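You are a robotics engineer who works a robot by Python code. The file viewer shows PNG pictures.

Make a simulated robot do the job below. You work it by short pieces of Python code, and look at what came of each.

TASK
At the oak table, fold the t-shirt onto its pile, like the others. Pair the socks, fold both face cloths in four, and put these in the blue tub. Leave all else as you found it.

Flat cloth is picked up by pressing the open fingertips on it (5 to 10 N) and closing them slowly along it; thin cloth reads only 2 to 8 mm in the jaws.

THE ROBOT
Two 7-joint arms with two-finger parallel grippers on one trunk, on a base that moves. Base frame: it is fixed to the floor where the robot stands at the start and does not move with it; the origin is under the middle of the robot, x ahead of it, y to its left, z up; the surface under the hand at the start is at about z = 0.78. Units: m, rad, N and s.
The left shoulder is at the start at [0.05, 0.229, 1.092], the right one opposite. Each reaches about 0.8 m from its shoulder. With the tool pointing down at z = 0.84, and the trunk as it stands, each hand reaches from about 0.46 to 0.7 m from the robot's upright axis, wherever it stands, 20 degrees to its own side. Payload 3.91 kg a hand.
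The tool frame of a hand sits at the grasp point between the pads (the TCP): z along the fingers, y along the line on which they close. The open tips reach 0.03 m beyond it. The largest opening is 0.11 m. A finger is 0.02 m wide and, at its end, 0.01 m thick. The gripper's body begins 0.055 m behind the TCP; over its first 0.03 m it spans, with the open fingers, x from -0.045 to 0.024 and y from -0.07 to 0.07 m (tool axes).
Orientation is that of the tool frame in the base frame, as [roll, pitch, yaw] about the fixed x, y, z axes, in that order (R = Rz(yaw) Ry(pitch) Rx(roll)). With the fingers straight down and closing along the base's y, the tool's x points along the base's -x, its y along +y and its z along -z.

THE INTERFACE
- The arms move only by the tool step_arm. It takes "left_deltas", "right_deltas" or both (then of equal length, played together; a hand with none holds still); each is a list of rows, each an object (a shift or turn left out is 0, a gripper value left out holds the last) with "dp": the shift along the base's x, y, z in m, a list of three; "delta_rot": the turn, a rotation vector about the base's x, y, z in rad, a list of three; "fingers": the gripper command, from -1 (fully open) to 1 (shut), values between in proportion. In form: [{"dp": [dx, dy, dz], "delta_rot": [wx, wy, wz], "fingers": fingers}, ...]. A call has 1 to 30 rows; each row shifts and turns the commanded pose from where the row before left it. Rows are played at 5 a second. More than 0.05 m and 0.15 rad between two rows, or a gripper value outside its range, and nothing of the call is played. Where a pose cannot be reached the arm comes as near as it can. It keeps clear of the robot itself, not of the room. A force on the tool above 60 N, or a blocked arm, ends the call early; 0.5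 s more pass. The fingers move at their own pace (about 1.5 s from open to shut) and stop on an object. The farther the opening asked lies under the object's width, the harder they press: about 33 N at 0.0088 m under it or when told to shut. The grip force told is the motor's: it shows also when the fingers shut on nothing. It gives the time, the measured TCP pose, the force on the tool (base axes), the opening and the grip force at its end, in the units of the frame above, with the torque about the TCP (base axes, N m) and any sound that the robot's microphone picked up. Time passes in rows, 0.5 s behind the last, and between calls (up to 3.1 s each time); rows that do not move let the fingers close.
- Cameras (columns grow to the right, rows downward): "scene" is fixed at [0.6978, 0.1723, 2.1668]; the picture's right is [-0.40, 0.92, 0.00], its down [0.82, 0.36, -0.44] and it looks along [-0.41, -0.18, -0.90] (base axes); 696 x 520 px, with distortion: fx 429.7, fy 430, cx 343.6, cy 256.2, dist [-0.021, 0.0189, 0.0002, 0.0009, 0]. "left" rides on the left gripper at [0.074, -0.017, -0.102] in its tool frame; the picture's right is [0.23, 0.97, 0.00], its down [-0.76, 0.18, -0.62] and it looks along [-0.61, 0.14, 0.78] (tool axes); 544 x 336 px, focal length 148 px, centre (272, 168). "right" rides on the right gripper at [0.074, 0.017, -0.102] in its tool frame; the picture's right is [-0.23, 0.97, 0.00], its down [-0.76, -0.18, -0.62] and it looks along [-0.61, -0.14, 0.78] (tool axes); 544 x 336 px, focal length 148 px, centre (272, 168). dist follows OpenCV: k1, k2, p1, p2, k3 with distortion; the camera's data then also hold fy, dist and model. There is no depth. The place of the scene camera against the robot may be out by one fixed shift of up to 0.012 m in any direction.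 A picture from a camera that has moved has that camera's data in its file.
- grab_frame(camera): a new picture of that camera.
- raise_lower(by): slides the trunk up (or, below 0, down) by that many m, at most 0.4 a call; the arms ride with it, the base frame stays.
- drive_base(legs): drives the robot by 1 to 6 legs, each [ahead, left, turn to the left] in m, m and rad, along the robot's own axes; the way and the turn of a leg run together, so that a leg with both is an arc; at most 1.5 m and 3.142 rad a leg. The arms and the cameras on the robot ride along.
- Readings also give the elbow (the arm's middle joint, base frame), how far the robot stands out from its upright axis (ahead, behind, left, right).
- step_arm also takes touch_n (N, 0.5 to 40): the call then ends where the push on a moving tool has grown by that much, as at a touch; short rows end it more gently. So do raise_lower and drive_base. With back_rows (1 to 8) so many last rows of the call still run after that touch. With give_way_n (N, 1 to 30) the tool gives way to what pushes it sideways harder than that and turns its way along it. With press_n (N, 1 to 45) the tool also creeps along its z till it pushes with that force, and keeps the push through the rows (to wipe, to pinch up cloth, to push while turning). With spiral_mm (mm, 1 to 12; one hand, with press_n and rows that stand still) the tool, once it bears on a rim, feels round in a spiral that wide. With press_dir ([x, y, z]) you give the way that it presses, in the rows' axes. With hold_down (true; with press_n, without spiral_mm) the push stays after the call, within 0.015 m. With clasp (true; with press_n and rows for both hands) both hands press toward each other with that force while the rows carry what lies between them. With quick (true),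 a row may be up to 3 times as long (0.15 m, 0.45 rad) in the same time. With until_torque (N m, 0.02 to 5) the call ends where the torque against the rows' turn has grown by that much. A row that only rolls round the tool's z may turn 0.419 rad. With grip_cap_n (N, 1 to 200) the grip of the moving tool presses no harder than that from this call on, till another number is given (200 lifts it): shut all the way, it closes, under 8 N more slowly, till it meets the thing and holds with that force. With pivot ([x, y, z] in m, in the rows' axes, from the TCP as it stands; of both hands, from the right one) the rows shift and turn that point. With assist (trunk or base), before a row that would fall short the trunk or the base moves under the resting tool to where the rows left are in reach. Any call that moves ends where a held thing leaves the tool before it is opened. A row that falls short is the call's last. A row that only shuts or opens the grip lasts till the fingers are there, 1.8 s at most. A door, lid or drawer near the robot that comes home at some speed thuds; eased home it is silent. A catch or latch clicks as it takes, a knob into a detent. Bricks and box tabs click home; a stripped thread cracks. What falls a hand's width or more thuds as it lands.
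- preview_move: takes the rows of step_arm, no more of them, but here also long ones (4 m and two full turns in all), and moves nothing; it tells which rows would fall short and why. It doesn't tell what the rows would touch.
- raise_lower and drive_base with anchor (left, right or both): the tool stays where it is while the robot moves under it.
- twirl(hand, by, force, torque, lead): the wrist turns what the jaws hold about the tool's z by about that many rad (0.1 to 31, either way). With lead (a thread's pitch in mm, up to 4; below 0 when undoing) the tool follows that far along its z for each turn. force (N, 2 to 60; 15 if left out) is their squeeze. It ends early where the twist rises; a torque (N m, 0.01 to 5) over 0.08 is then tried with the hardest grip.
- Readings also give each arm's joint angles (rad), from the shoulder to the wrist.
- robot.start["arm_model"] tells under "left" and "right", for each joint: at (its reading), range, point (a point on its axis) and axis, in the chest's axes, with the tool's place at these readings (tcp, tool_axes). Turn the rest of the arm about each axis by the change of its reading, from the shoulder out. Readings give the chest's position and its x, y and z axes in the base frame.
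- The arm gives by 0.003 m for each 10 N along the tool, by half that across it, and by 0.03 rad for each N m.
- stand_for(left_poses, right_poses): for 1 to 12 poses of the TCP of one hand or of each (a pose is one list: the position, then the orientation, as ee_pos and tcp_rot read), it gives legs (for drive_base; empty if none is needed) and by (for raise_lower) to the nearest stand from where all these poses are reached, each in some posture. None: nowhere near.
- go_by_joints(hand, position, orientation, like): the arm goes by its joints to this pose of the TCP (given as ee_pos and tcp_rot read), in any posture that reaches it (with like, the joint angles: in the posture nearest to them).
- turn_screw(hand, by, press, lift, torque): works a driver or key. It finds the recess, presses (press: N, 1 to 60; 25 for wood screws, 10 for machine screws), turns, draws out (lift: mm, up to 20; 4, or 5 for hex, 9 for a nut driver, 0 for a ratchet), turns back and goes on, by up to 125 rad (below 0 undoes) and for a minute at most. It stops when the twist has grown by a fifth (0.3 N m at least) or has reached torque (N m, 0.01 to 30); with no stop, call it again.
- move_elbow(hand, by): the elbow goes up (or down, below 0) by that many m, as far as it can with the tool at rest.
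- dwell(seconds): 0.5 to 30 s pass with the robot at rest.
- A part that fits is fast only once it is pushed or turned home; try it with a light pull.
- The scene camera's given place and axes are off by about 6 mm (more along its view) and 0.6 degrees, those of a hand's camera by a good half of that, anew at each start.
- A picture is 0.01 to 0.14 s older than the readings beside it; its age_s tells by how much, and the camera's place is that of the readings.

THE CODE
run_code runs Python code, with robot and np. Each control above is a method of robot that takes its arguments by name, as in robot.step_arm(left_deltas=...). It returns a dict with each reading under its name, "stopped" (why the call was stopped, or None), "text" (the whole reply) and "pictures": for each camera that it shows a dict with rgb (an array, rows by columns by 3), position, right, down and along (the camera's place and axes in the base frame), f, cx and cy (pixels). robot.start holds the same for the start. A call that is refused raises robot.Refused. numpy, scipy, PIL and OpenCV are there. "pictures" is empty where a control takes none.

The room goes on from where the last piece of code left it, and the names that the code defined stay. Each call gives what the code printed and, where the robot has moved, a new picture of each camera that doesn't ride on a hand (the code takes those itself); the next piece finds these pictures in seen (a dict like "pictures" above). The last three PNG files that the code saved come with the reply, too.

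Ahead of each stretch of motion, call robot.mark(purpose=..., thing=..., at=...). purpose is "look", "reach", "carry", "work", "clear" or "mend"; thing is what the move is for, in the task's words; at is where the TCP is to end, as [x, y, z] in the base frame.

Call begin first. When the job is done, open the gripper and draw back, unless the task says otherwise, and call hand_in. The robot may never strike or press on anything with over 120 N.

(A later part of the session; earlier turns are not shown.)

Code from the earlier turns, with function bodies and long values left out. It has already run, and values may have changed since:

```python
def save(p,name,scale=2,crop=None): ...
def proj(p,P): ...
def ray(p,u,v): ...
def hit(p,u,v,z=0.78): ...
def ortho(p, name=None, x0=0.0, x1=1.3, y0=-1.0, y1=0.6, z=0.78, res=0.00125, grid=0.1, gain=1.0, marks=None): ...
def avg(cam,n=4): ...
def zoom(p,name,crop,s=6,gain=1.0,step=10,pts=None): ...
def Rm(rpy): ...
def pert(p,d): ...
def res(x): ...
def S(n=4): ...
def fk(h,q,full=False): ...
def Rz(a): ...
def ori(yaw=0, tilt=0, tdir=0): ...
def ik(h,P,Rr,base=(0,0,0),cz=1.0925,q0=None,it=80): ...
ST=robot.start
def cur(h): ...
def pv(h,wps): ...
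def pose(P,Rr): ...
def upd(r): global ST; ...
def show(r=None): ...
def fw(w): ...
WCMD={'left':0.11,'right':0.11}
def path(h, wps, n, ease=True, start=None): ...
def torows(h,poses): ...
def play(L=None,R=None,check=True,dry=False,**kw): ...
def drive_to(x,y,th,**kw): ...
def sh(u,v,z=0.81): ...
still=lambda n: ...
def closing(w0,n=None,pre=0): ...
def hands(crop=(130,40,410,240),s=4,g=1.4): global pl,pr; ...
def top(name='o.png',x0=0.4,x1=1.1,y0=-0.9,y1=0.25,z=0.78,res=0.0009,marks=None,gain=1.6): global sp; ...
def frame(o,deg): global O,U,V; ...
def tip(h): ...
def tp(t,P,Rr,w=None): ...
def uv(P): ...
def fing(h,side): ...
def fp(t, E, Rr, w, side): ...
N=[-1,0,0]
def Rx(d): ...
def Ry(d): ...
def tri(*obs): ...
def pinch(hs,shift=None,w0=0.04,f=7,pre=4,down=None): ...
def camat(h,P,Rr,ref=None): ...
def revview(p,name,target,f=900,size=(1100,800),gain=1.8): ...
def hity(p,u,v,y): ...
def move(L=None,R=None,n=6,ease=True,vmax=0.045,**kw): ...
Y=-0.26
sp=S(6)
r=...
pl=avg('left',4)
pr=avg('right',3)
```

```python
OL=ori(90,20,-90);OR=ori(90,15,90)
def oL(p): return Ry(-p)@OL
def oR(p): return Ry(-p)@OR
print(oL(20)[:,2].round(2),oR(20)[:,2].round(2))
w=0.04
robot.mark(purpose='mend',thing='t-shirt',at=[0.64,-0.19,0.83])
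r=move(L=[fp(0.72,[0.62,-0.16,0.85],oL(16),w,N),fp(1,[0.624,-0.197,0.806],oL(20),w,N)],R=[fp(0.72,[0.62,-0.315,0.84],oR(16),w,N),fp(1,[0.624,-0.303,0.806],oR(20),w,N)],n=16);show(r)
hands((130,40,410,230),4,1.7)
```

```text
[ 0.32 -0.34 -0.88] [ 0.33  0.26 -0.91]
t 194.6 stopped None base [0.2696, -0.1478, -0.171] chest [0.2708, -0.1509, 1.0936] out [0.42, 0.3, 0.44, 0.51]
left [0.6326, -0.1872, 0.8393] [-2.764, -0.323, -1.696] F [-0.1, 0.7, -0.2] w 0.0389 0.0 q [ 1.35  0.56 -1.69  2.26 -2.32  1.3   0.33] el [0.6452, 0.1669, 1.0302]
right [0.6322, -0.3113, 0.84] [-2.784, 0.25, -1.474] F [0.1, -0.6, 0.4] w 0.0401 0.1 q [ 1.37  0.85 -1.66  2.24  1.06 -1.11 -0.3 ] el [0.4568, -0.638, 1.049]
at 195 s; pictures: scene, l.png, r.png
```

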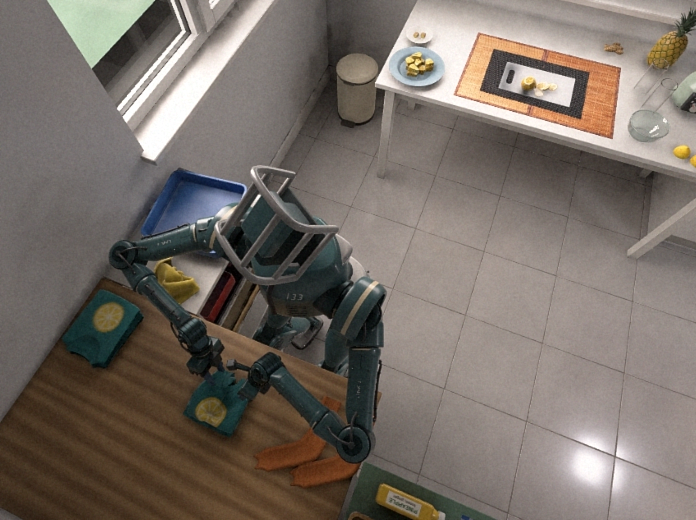

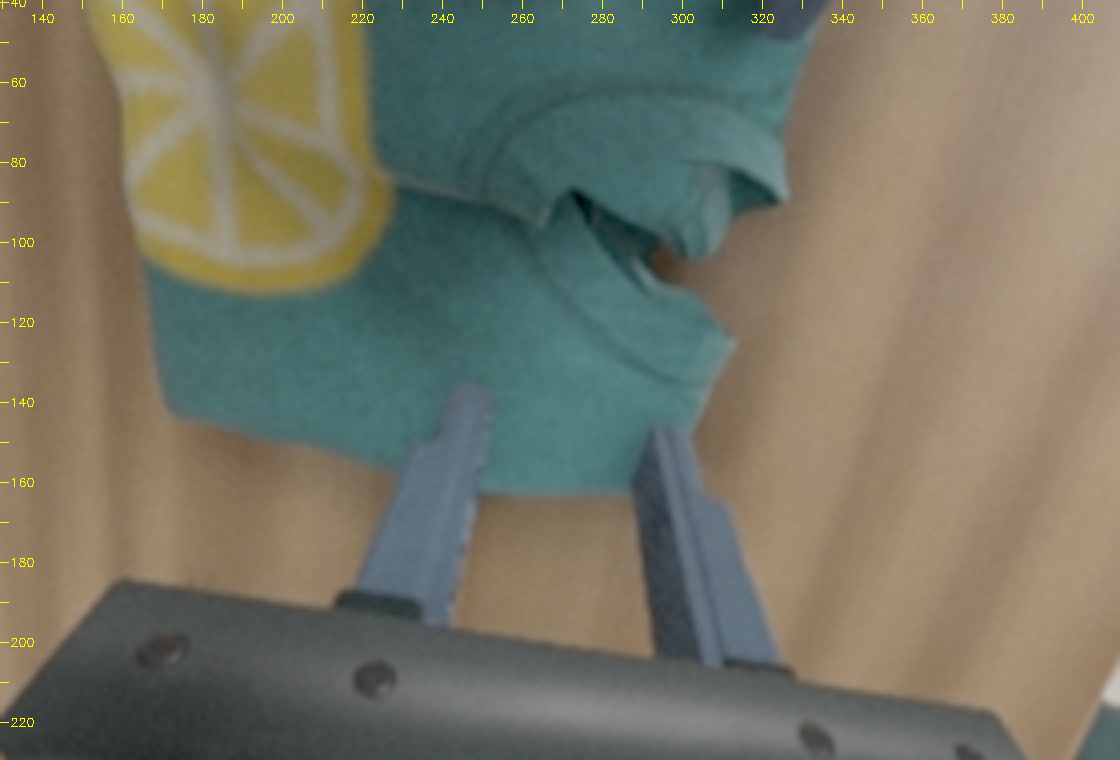

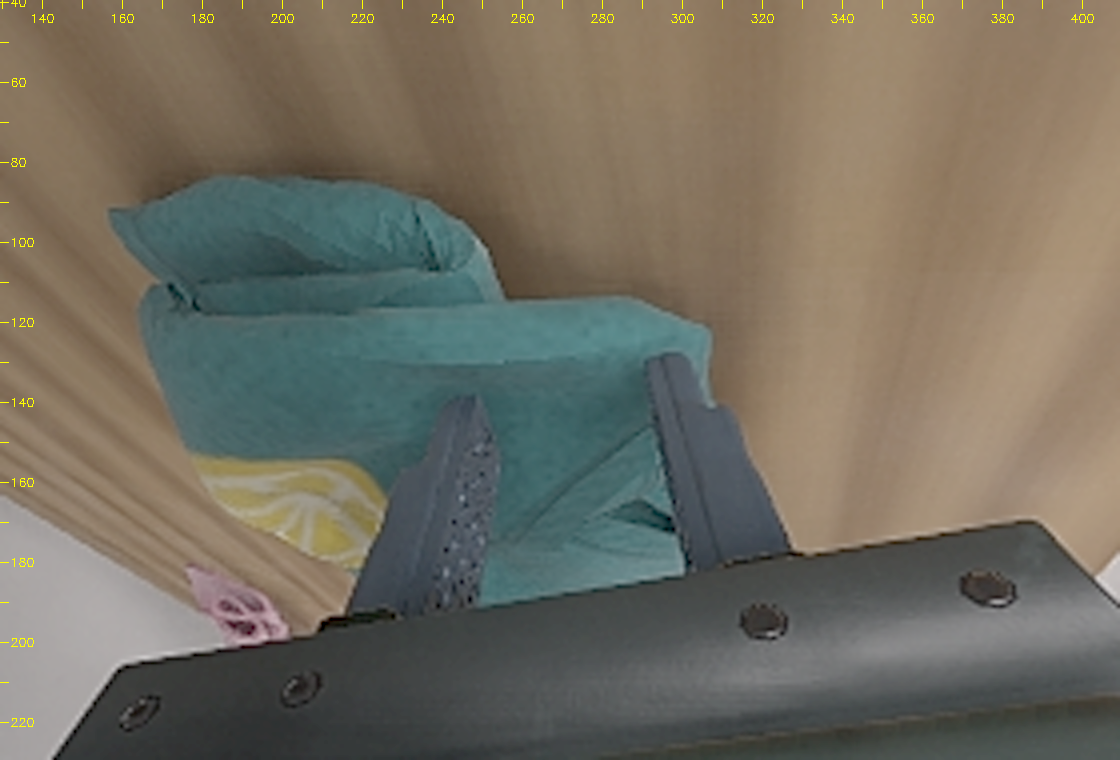

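```python
r=move(L=[fp(1,[0.627,-0.197,0.7895],oL(20),w,N)],R=[fp(1,[0.627,-0.303,0.7895],oR(20),w,N)],n=3);show(r)
def dp(v): return {'dp':[float(a) for a in v]}
rowsL=still(2)+[dp([-0.045/7,0.013/7,0]) for _ in range(7)];rowsR=still(2)+[dp([-0.045/7,-0.016/7,0]) for _ in range(7)]
r=upd(robot.step_arm(left_deltas=rowsL,right_deltas=rowsR,press_n=4,press_dir=[0,0,-1]));show(r)
print(fing('left',N),fing('right',N))
hands((130,40,410,230),4,1.7)
top(x0=0.5,x1=0.85,y0=-0.45,y1=-0.1,res=0.0004,z=0.795,gain=1.9)
```

```text
t 196.4 stopped None base [0.2696, -0.1478, -0.171] chest [0.2706, -0.151, 1.0937] out [0.43, 0.3, 0.44, 0.5]
left [0.6362, -0.1867, 0.823] [-2.772, -0.326, -1.695] F [-0.3, 0.5, 0.7] w 0.0388 0.0 q [ 1.31  0.56 -1.71  2.23 -2.35  1.26  0.32] el [0.6418, 0.17, 1.0218]
right [0.6355, -0.3104, 0.8236] [-2.78, 0.241, -1.483] F [-0.1, -0.5, 1.2] w 0.0399 0.1 q [ 1.34  0.83 -1.68  2.22  1.01 -1.09 -0.29] el [0.4601, -0.634, 1.0399]
t 198.9 stopped None base [0.2696, -0.1478, -0.171] chest [0.2705, -0.1509, 1.0937] out [0.39, 0.3, 0.44, 0.53]
left [0.5923, -0.1736, 0.8206] [-2.768, -0.328, -1.695] F [1.5, 0.3, 4.6] w 0.0384 0.0 q [ 1.26  0.57 -1.74  2.37 -2.45  1.35  0.43] el [0.6378, 0.172, 1.0088]
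right [0.5922, -0.3266, 0.8223] [-2.778, 0.243, -1.483] F [1.5, 0.1, 4.9] w 0.0396 0.0 q [ 1.3   0.95 -1.7   2.37  0.93 -1.1  -0.24] el [0.4269, -0.6541, 1.0391]
[ 0.58403226 -0.18391045  0.78752465] [ 0.58365351 -0.31887878  0.78825033]
at 204 s; pictures: scene, l.png, r.png, o.png
```

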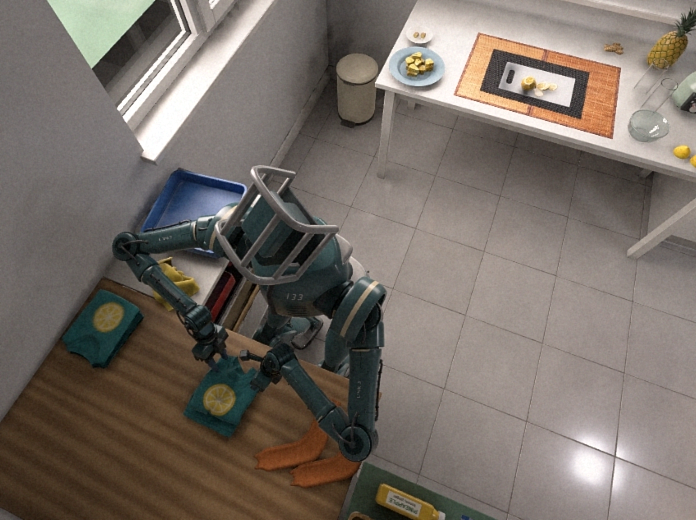

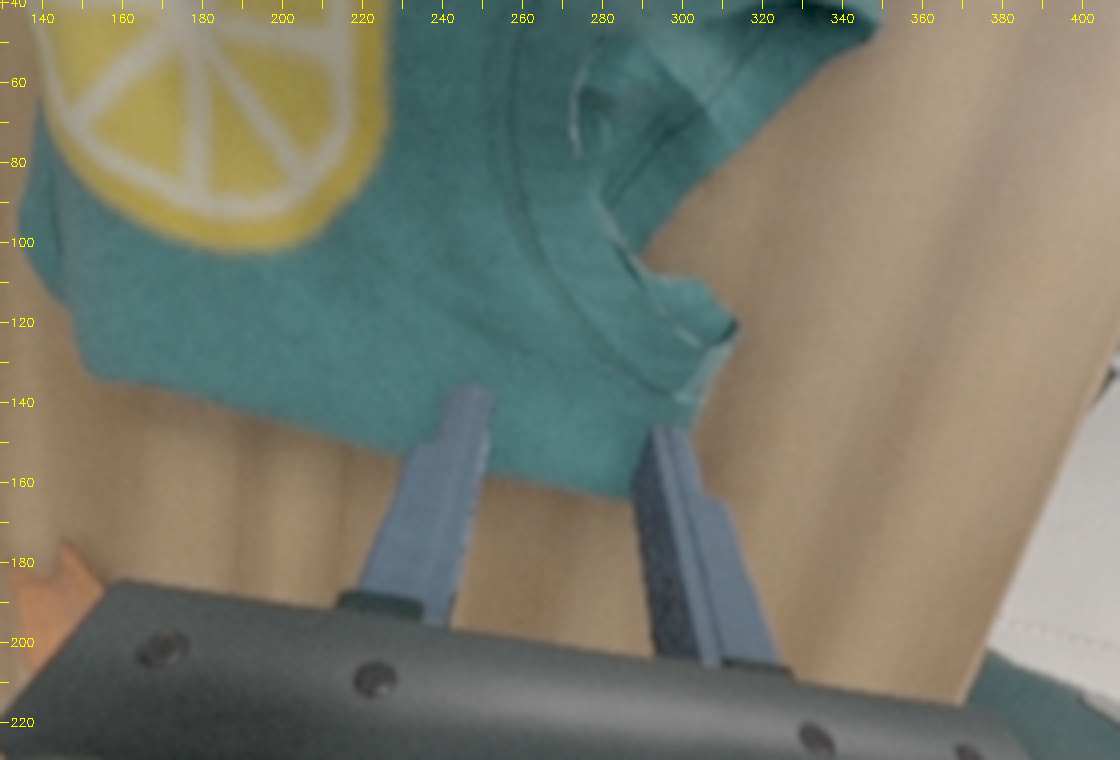

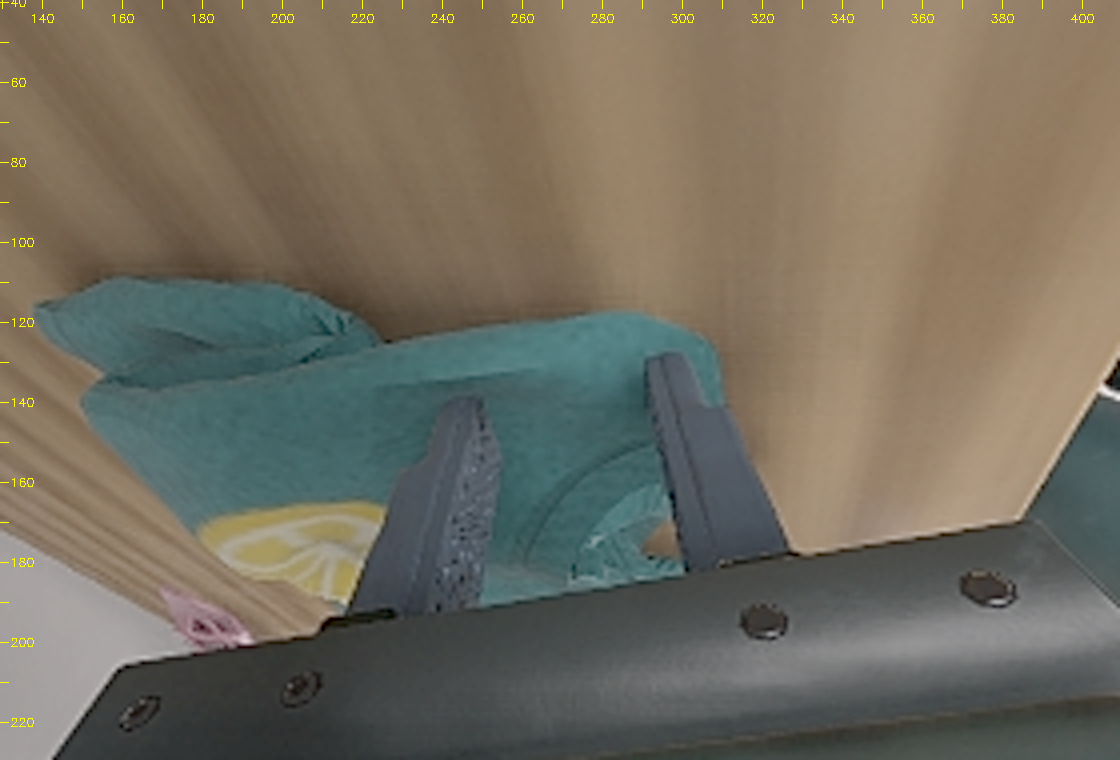

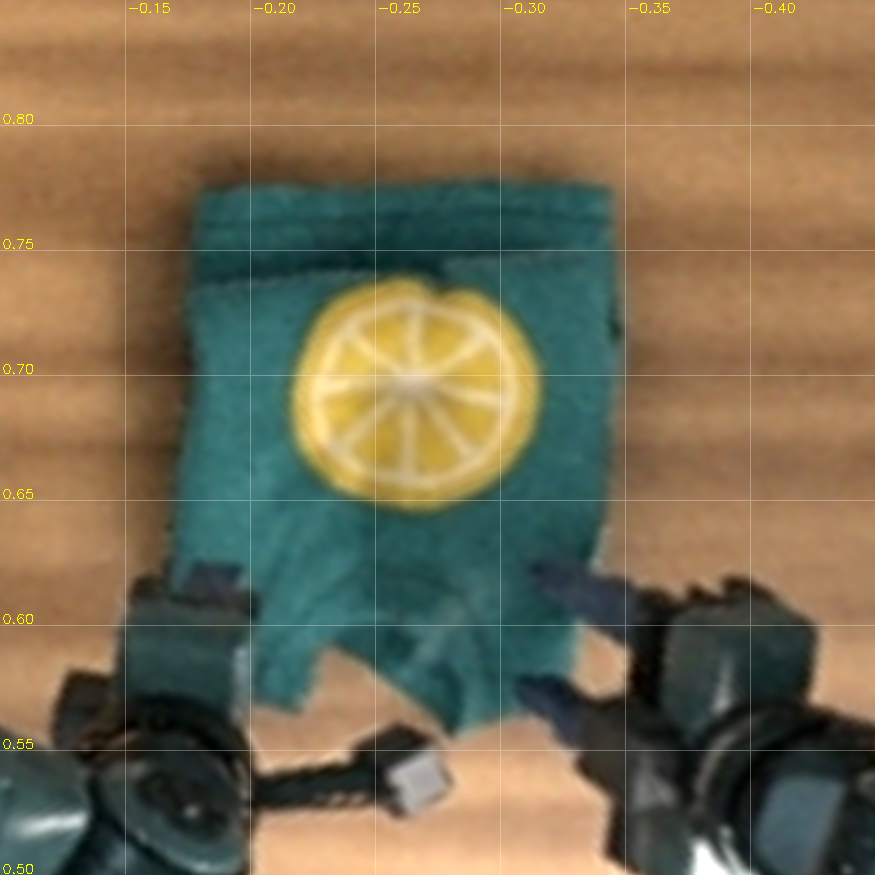

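```python
def closing(w0,n=None,pre=0):
    n=n or max(4,int(round(w0/0.0065)))
    ws=list(np.linspace(w0,0.015,n)[1:])+[0]
    return still(pre)+[{'dp':[0,0,0],'fingers':fw(w)} for w in ws]+[{'dp':[0,0,0],'fingers':1.0}]
def pinch(hs,shift=None,w0=0.04,f=7,pre=4,down=None,**kw):
    a={};wm=w0 if not isinstance(w0,dict) else max(w0.values());n=max(4,int(round((wm-0.015)/0.0065))+1)
    for h in hs:
        w_=w0 if not isinstance(w0,dict) else w0[h]
        rows=closing(w_,n=n,pre=pre)
        if shift is not None:
            s_=np.array(shift[h] if isinstance(shift,dict) else shift,float)
            for row in rows[pre:pre+n]: row['dp']=[float(v) for v in s_/n]
        if down is not None:
            d_=np.array(down[h] if isinstance(down,dict) else down,float)
            rows=[dp(d_/2) for _ in range(2)]+rows
        a[h+'_deltas']=rows
    r=upd(robot.step_arm(**a,press_n=f,**kw))
    for h in hs: WCMD[h]=0
    if r['stopped']: print('STOPPED',r['stopped'])
    return r
EL=fing('left',N);ER=fing('right',N)
r=move(L=[fp(1,EL+[0,0,0.0015],oL(0),w,N)],R=[fp(1,ER+[0,0,0.001],oR(0),w,N)],n=5);show(r)
r=pinch(['left','right'],shift=[0.012,0,0],w0=0.04,f=8,press_dir=[0,0,-1]);show(r)
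print(tip('left'),tip('right'))
hands((130,40,410,230),4,1.7)
```

```text
t 209.8 stopped None base [0.2696, -0.1478, -0.171] chest [0.2706, -0.151, 1.0936] out [0.42, 0.3, 0.45, 0.51]
left [0.6032, -0.1732, 0.8171] [3.133, -0.349, -1.565] F [-0.3, 0.0, 1.0] w 0.0388 0.2 q [ 1.28  0.64 -1.62  2.18 -1.95  1.18  0.17] el [0.6331, 0.1899, 1.017]
right [0.6029, -0.3266, 0.818] [3.138, 0.265, -1.573] F [-0.2, -0.4, 0.8] w 0.0399 0.1 q [ 1.36  0.84 -1.66  2.11  1.45 -1.2  -0.47] el [0.4581, -0.636, 1.046]
t 212.1 stopped None base [0.2696, -0.1478, -0.171] chest [0.2699, -0.1509, 1.0936] out [0.43, 0.3, 0.46, 0.5]
left [0.6139, -0.174, 0.8156] [3.136, -0.356, -1.573] F [-1.8, 0.3, 7.9] w 0.0063 4.6 q [ 1.28  0.64 -1.62  2.14 -1.93  1.16  0.12] el [0.632, 0.192, 1.017]
right [0.6139, -0.3261, 0.8156] [3.138, 0.262, -1.573] F [-1.6, 0.1, 7.6] w 0.006 3.5 q [ 1.36  0.82 -1.65  2.07  1.46 -1.2  -0.5 ] el [0.4638, -0.6309, 1.0438]
[ 0.61370918 -0.18445528  0.78748149] [ 0.61380934 -0.31832945  0.78662397]
at 212 s; pictures: scene, l.png, r.png
```

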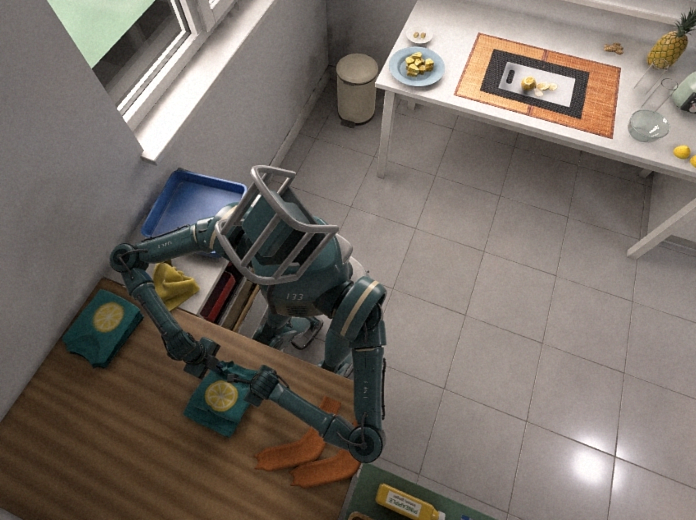

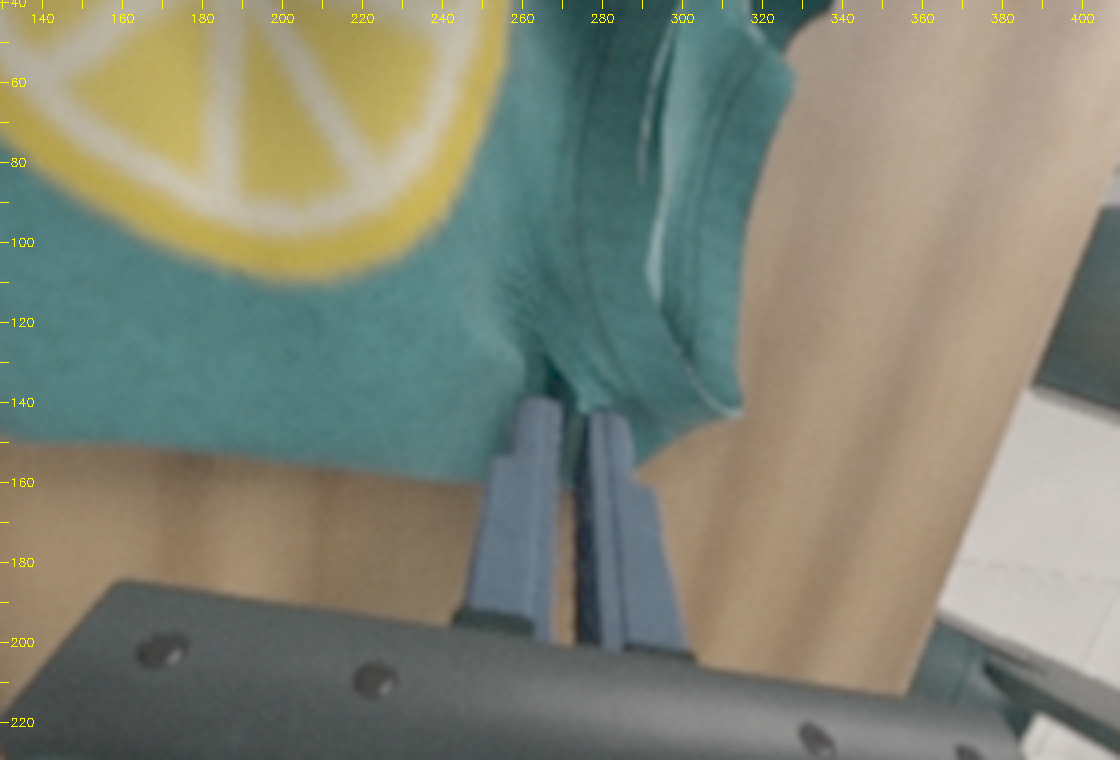

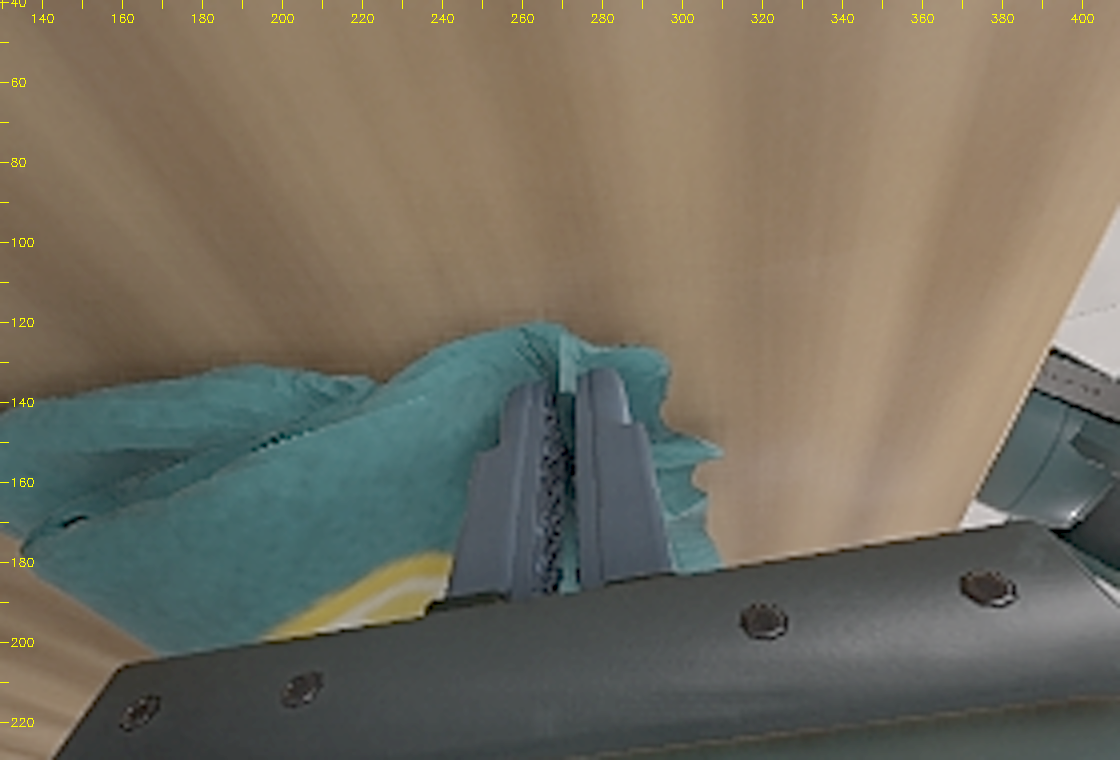

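```python
robot.mark(purpose='mend',thing='t-shirt',at=[0.64,-0.17,0.90])
tL=tip('left');tR=tip('right')
r=move(L=[tp(1,tL+[0.025,0.001,0.075],OL)],R=[tp(1,tR+[0.025,-0.001,0.075],OR)],n=7);show(r)
hands((100,20,440,230),3.5,1.7)
sp=S(4);zoom(sp,'o.png',(140,320,300,470),7,2.0)
```

```text
t 214.1 stopped None base [0.2696, -0.1478, -0.171] chest [0.2707, -0.151, 1.0935] out [0.46, 0.3, 0.46, 0.49]
left [0.6403, -0.1722, 0.8867] [3.136, -0.342, -1.564] F [-0.5, 0.1, -0.3] w 0.0034 32.9 q [ 1.41  0.65 -1.5   2.12 -1.71  1.28  0.07] el [0.6399, 0.1919, 1.054]
right [0.64, -0.3273, 0.8876] [3.136, 0.262, -1.575] F [-0.1, -0.3, 0.3] w 0.0032 32.9 q [ 1.48  0.79 -1.54  2.01  1.63 -1.34 -0.53] el [0.475, -0.627, 1.0729]
at 214 s; pictures: scene, l.png, r.png, o.png
```

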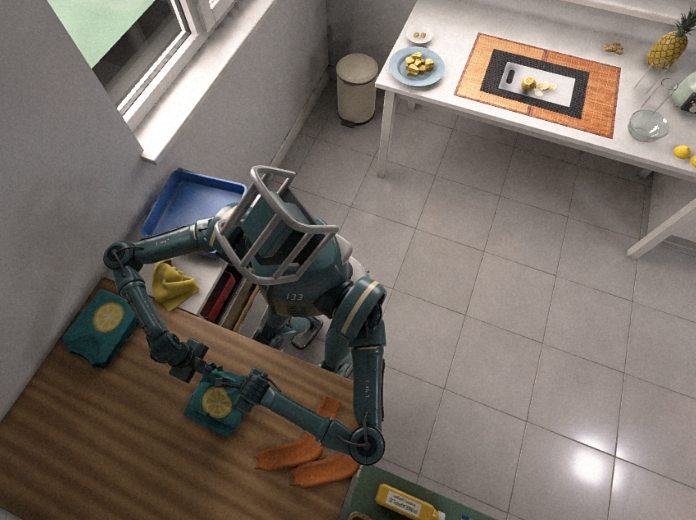

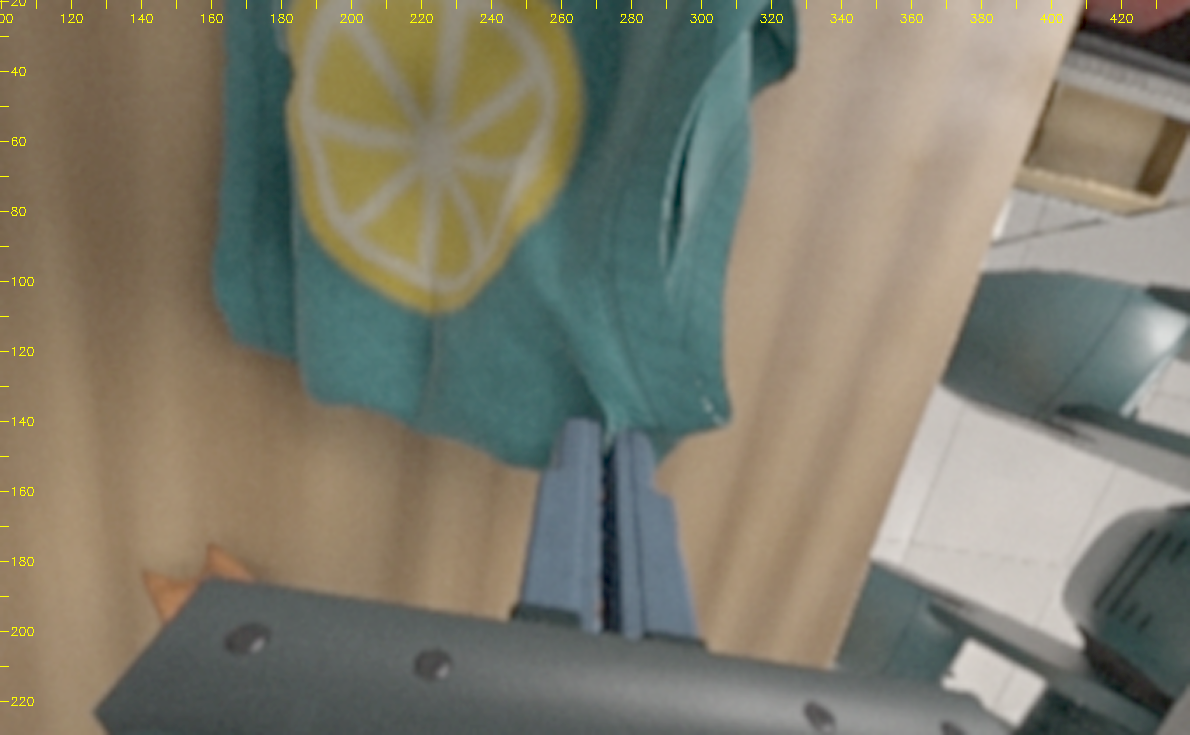

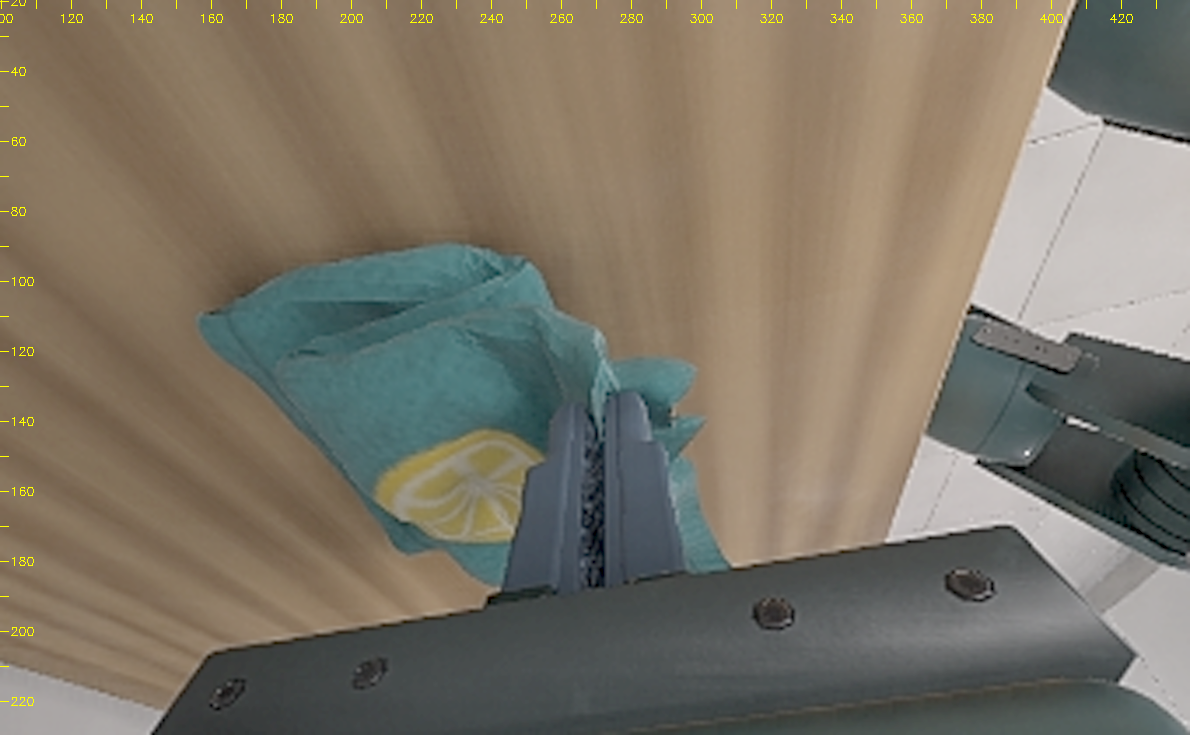

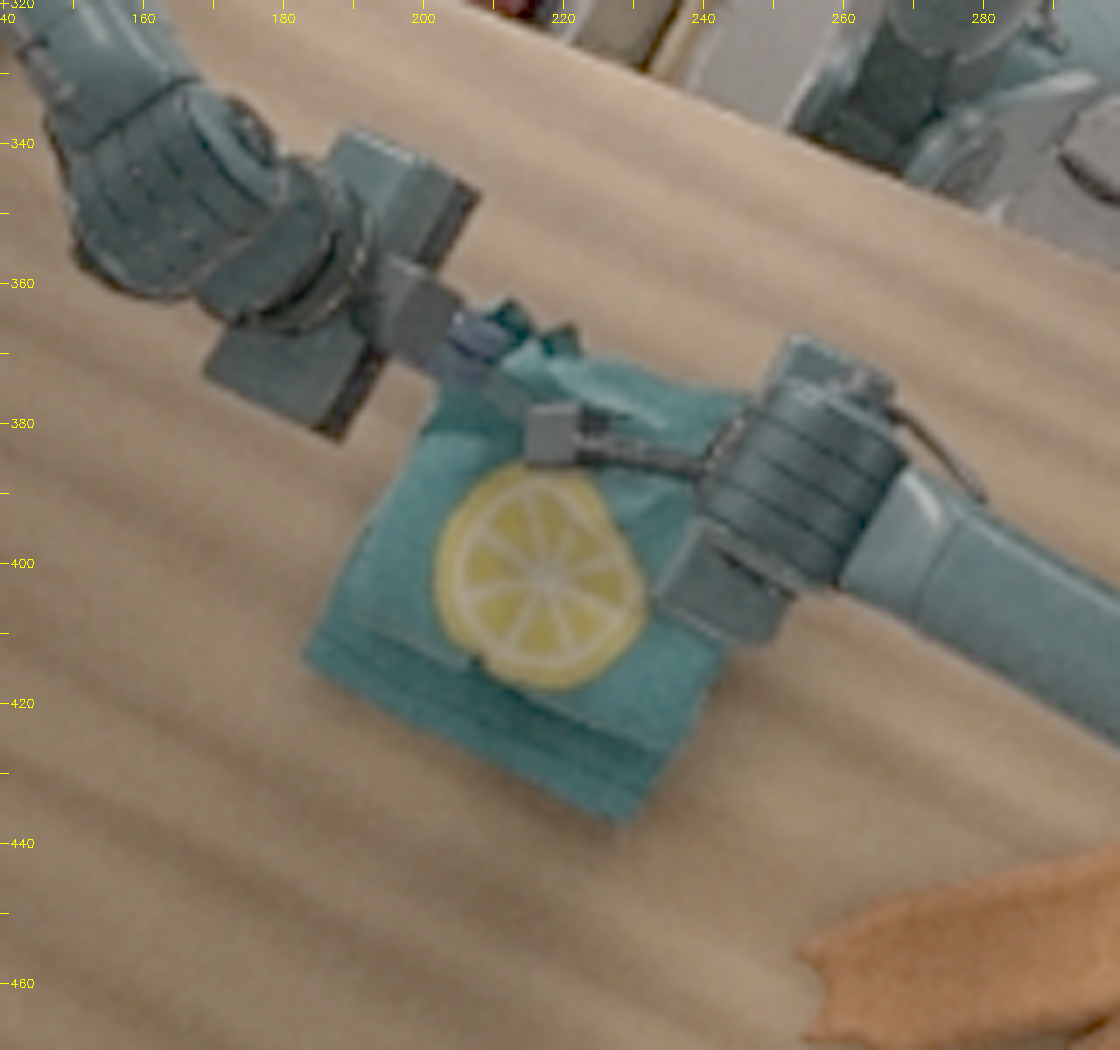

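```python
import inspect
print(ST.keys())
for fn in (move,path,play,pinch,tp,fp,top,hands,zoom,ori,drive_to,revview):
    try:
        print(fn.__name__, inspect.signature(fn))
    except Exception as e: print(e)
top(0.42,0.95,-0.55,0.0,z=0.79,res=0.0007)
hands()
```

```text
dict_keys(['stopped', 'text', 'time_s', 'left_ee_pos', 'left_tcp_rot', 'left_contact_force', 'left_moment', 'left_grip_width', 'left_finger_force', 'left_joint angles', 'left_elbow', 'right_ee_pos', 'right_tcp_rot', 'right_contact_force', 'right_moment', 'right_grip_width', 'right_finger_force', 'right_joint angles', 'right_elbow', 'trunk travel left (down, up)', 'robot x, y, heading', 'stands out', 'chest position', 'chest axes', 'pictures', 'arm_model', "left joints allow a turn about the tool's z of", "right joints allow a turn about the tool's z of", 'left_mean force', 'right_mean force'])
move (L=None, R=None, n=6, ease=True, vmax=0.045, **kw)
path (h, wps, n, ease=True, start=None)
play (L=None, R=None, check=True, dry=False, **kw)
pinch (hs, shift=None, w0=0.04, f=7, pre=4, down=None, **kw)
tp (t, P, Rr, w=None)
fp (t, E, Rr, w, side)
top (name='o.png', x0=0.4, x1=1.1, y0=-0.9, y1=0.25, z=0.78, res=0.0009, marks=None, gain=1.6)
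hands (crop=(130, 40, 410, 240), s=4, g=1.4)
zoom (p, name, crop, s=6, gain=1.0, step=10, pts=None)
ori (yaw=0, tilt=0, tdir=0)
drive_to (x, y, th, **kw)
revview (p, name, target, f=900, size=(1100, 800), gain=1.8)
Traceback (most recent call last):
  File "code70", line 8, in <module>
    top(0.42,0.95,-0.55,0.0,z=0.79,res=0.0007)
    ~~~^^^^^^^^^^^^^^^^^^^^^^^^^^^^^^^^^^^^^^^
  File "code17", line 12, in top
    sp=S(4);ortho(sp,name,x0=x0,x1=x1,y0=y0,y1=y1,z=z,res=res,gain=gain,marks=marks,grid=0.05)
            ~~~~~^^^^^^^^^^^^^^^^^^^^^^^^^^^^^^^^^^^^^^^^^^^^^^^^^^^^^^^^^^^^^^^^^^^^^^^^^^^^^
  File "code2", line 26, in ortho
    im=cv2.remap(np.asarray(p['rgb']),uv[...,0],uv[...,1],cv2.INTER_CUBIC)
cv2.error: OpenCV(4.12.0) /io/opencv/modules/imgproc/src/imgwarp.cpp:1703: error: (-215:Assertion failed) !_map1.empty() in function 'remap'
at 214 s; pictures: none, as the robot has not moved
```

```python
top(x0=0.42,x1=0.95,y0=-0.55,y1=0.0,z=0.79,res=0.0006)
hands()
```

```text
at 214 s; pictures: o.png, l.png, r.png
```

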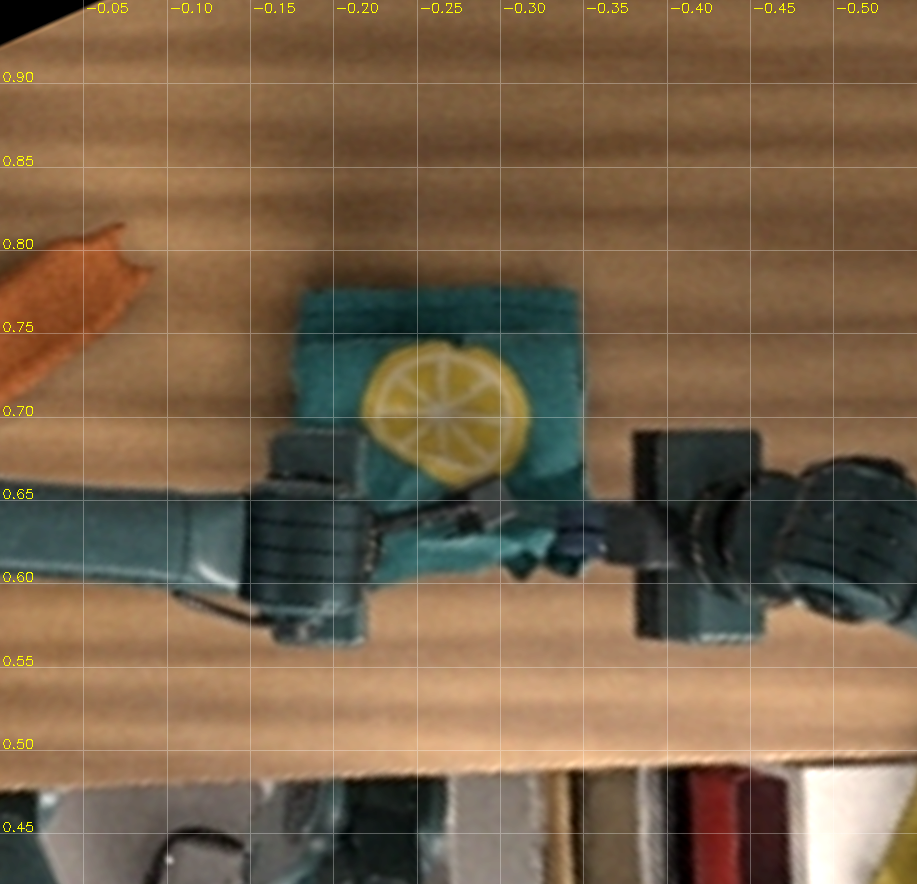

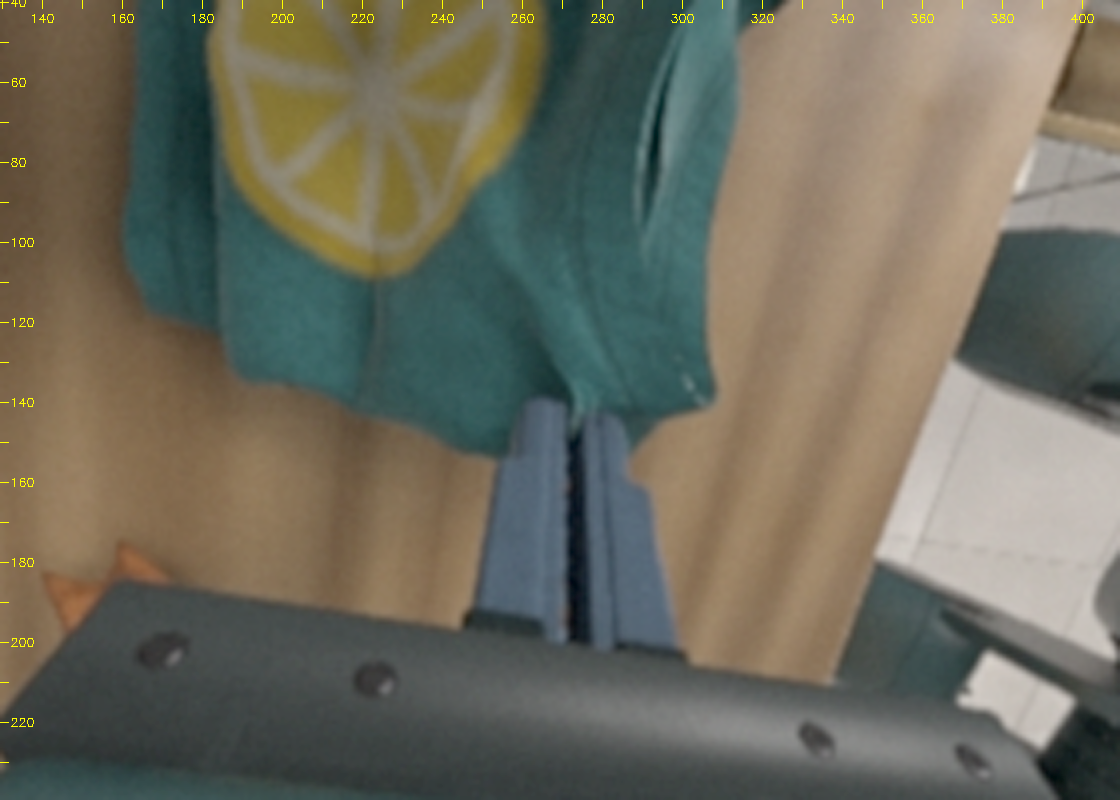

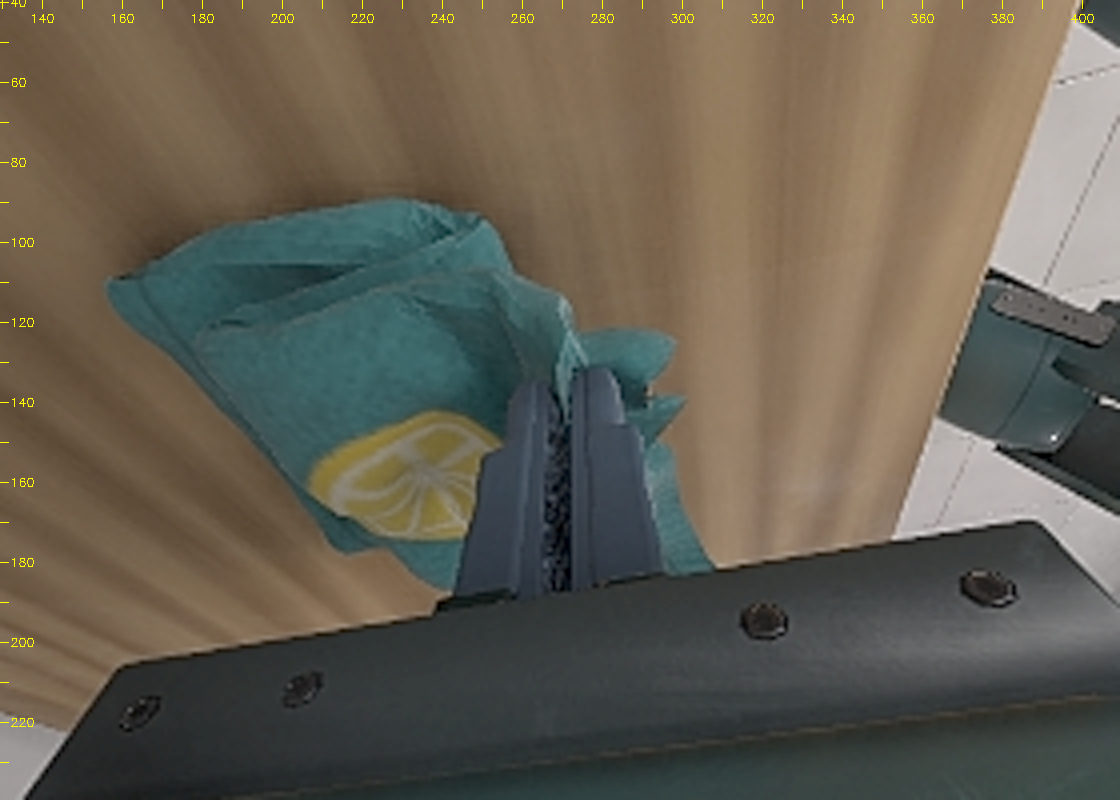

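```python
pr=avg('right',6); pl=avg('left',6)
print(pr['position'],pl['position'])
zoom(pr,'r.png',(140,70,330,200),s=7,gain=1.6)
zoom(pl,'l.png',(140,0,360,170),s=6,gain=1.6)
sp=S(6)
uvv=proj(sp,np.array([0.66,-0.25,0.83]));print(uvv)
u,v=np.ravel(uvv)[:2].astype(int)
zoom(sp,'o.png',(u-70,v-55,u+70,v+55),s=9,gain=1.7)
```

```text
[ 0.6229 -0.4259  0.9673] [ 0.6571 -0.2079  1.007 ]
[[225.60539939 389.13206567]]
at 214 s; pictures: r.png, l.png, o.png
```

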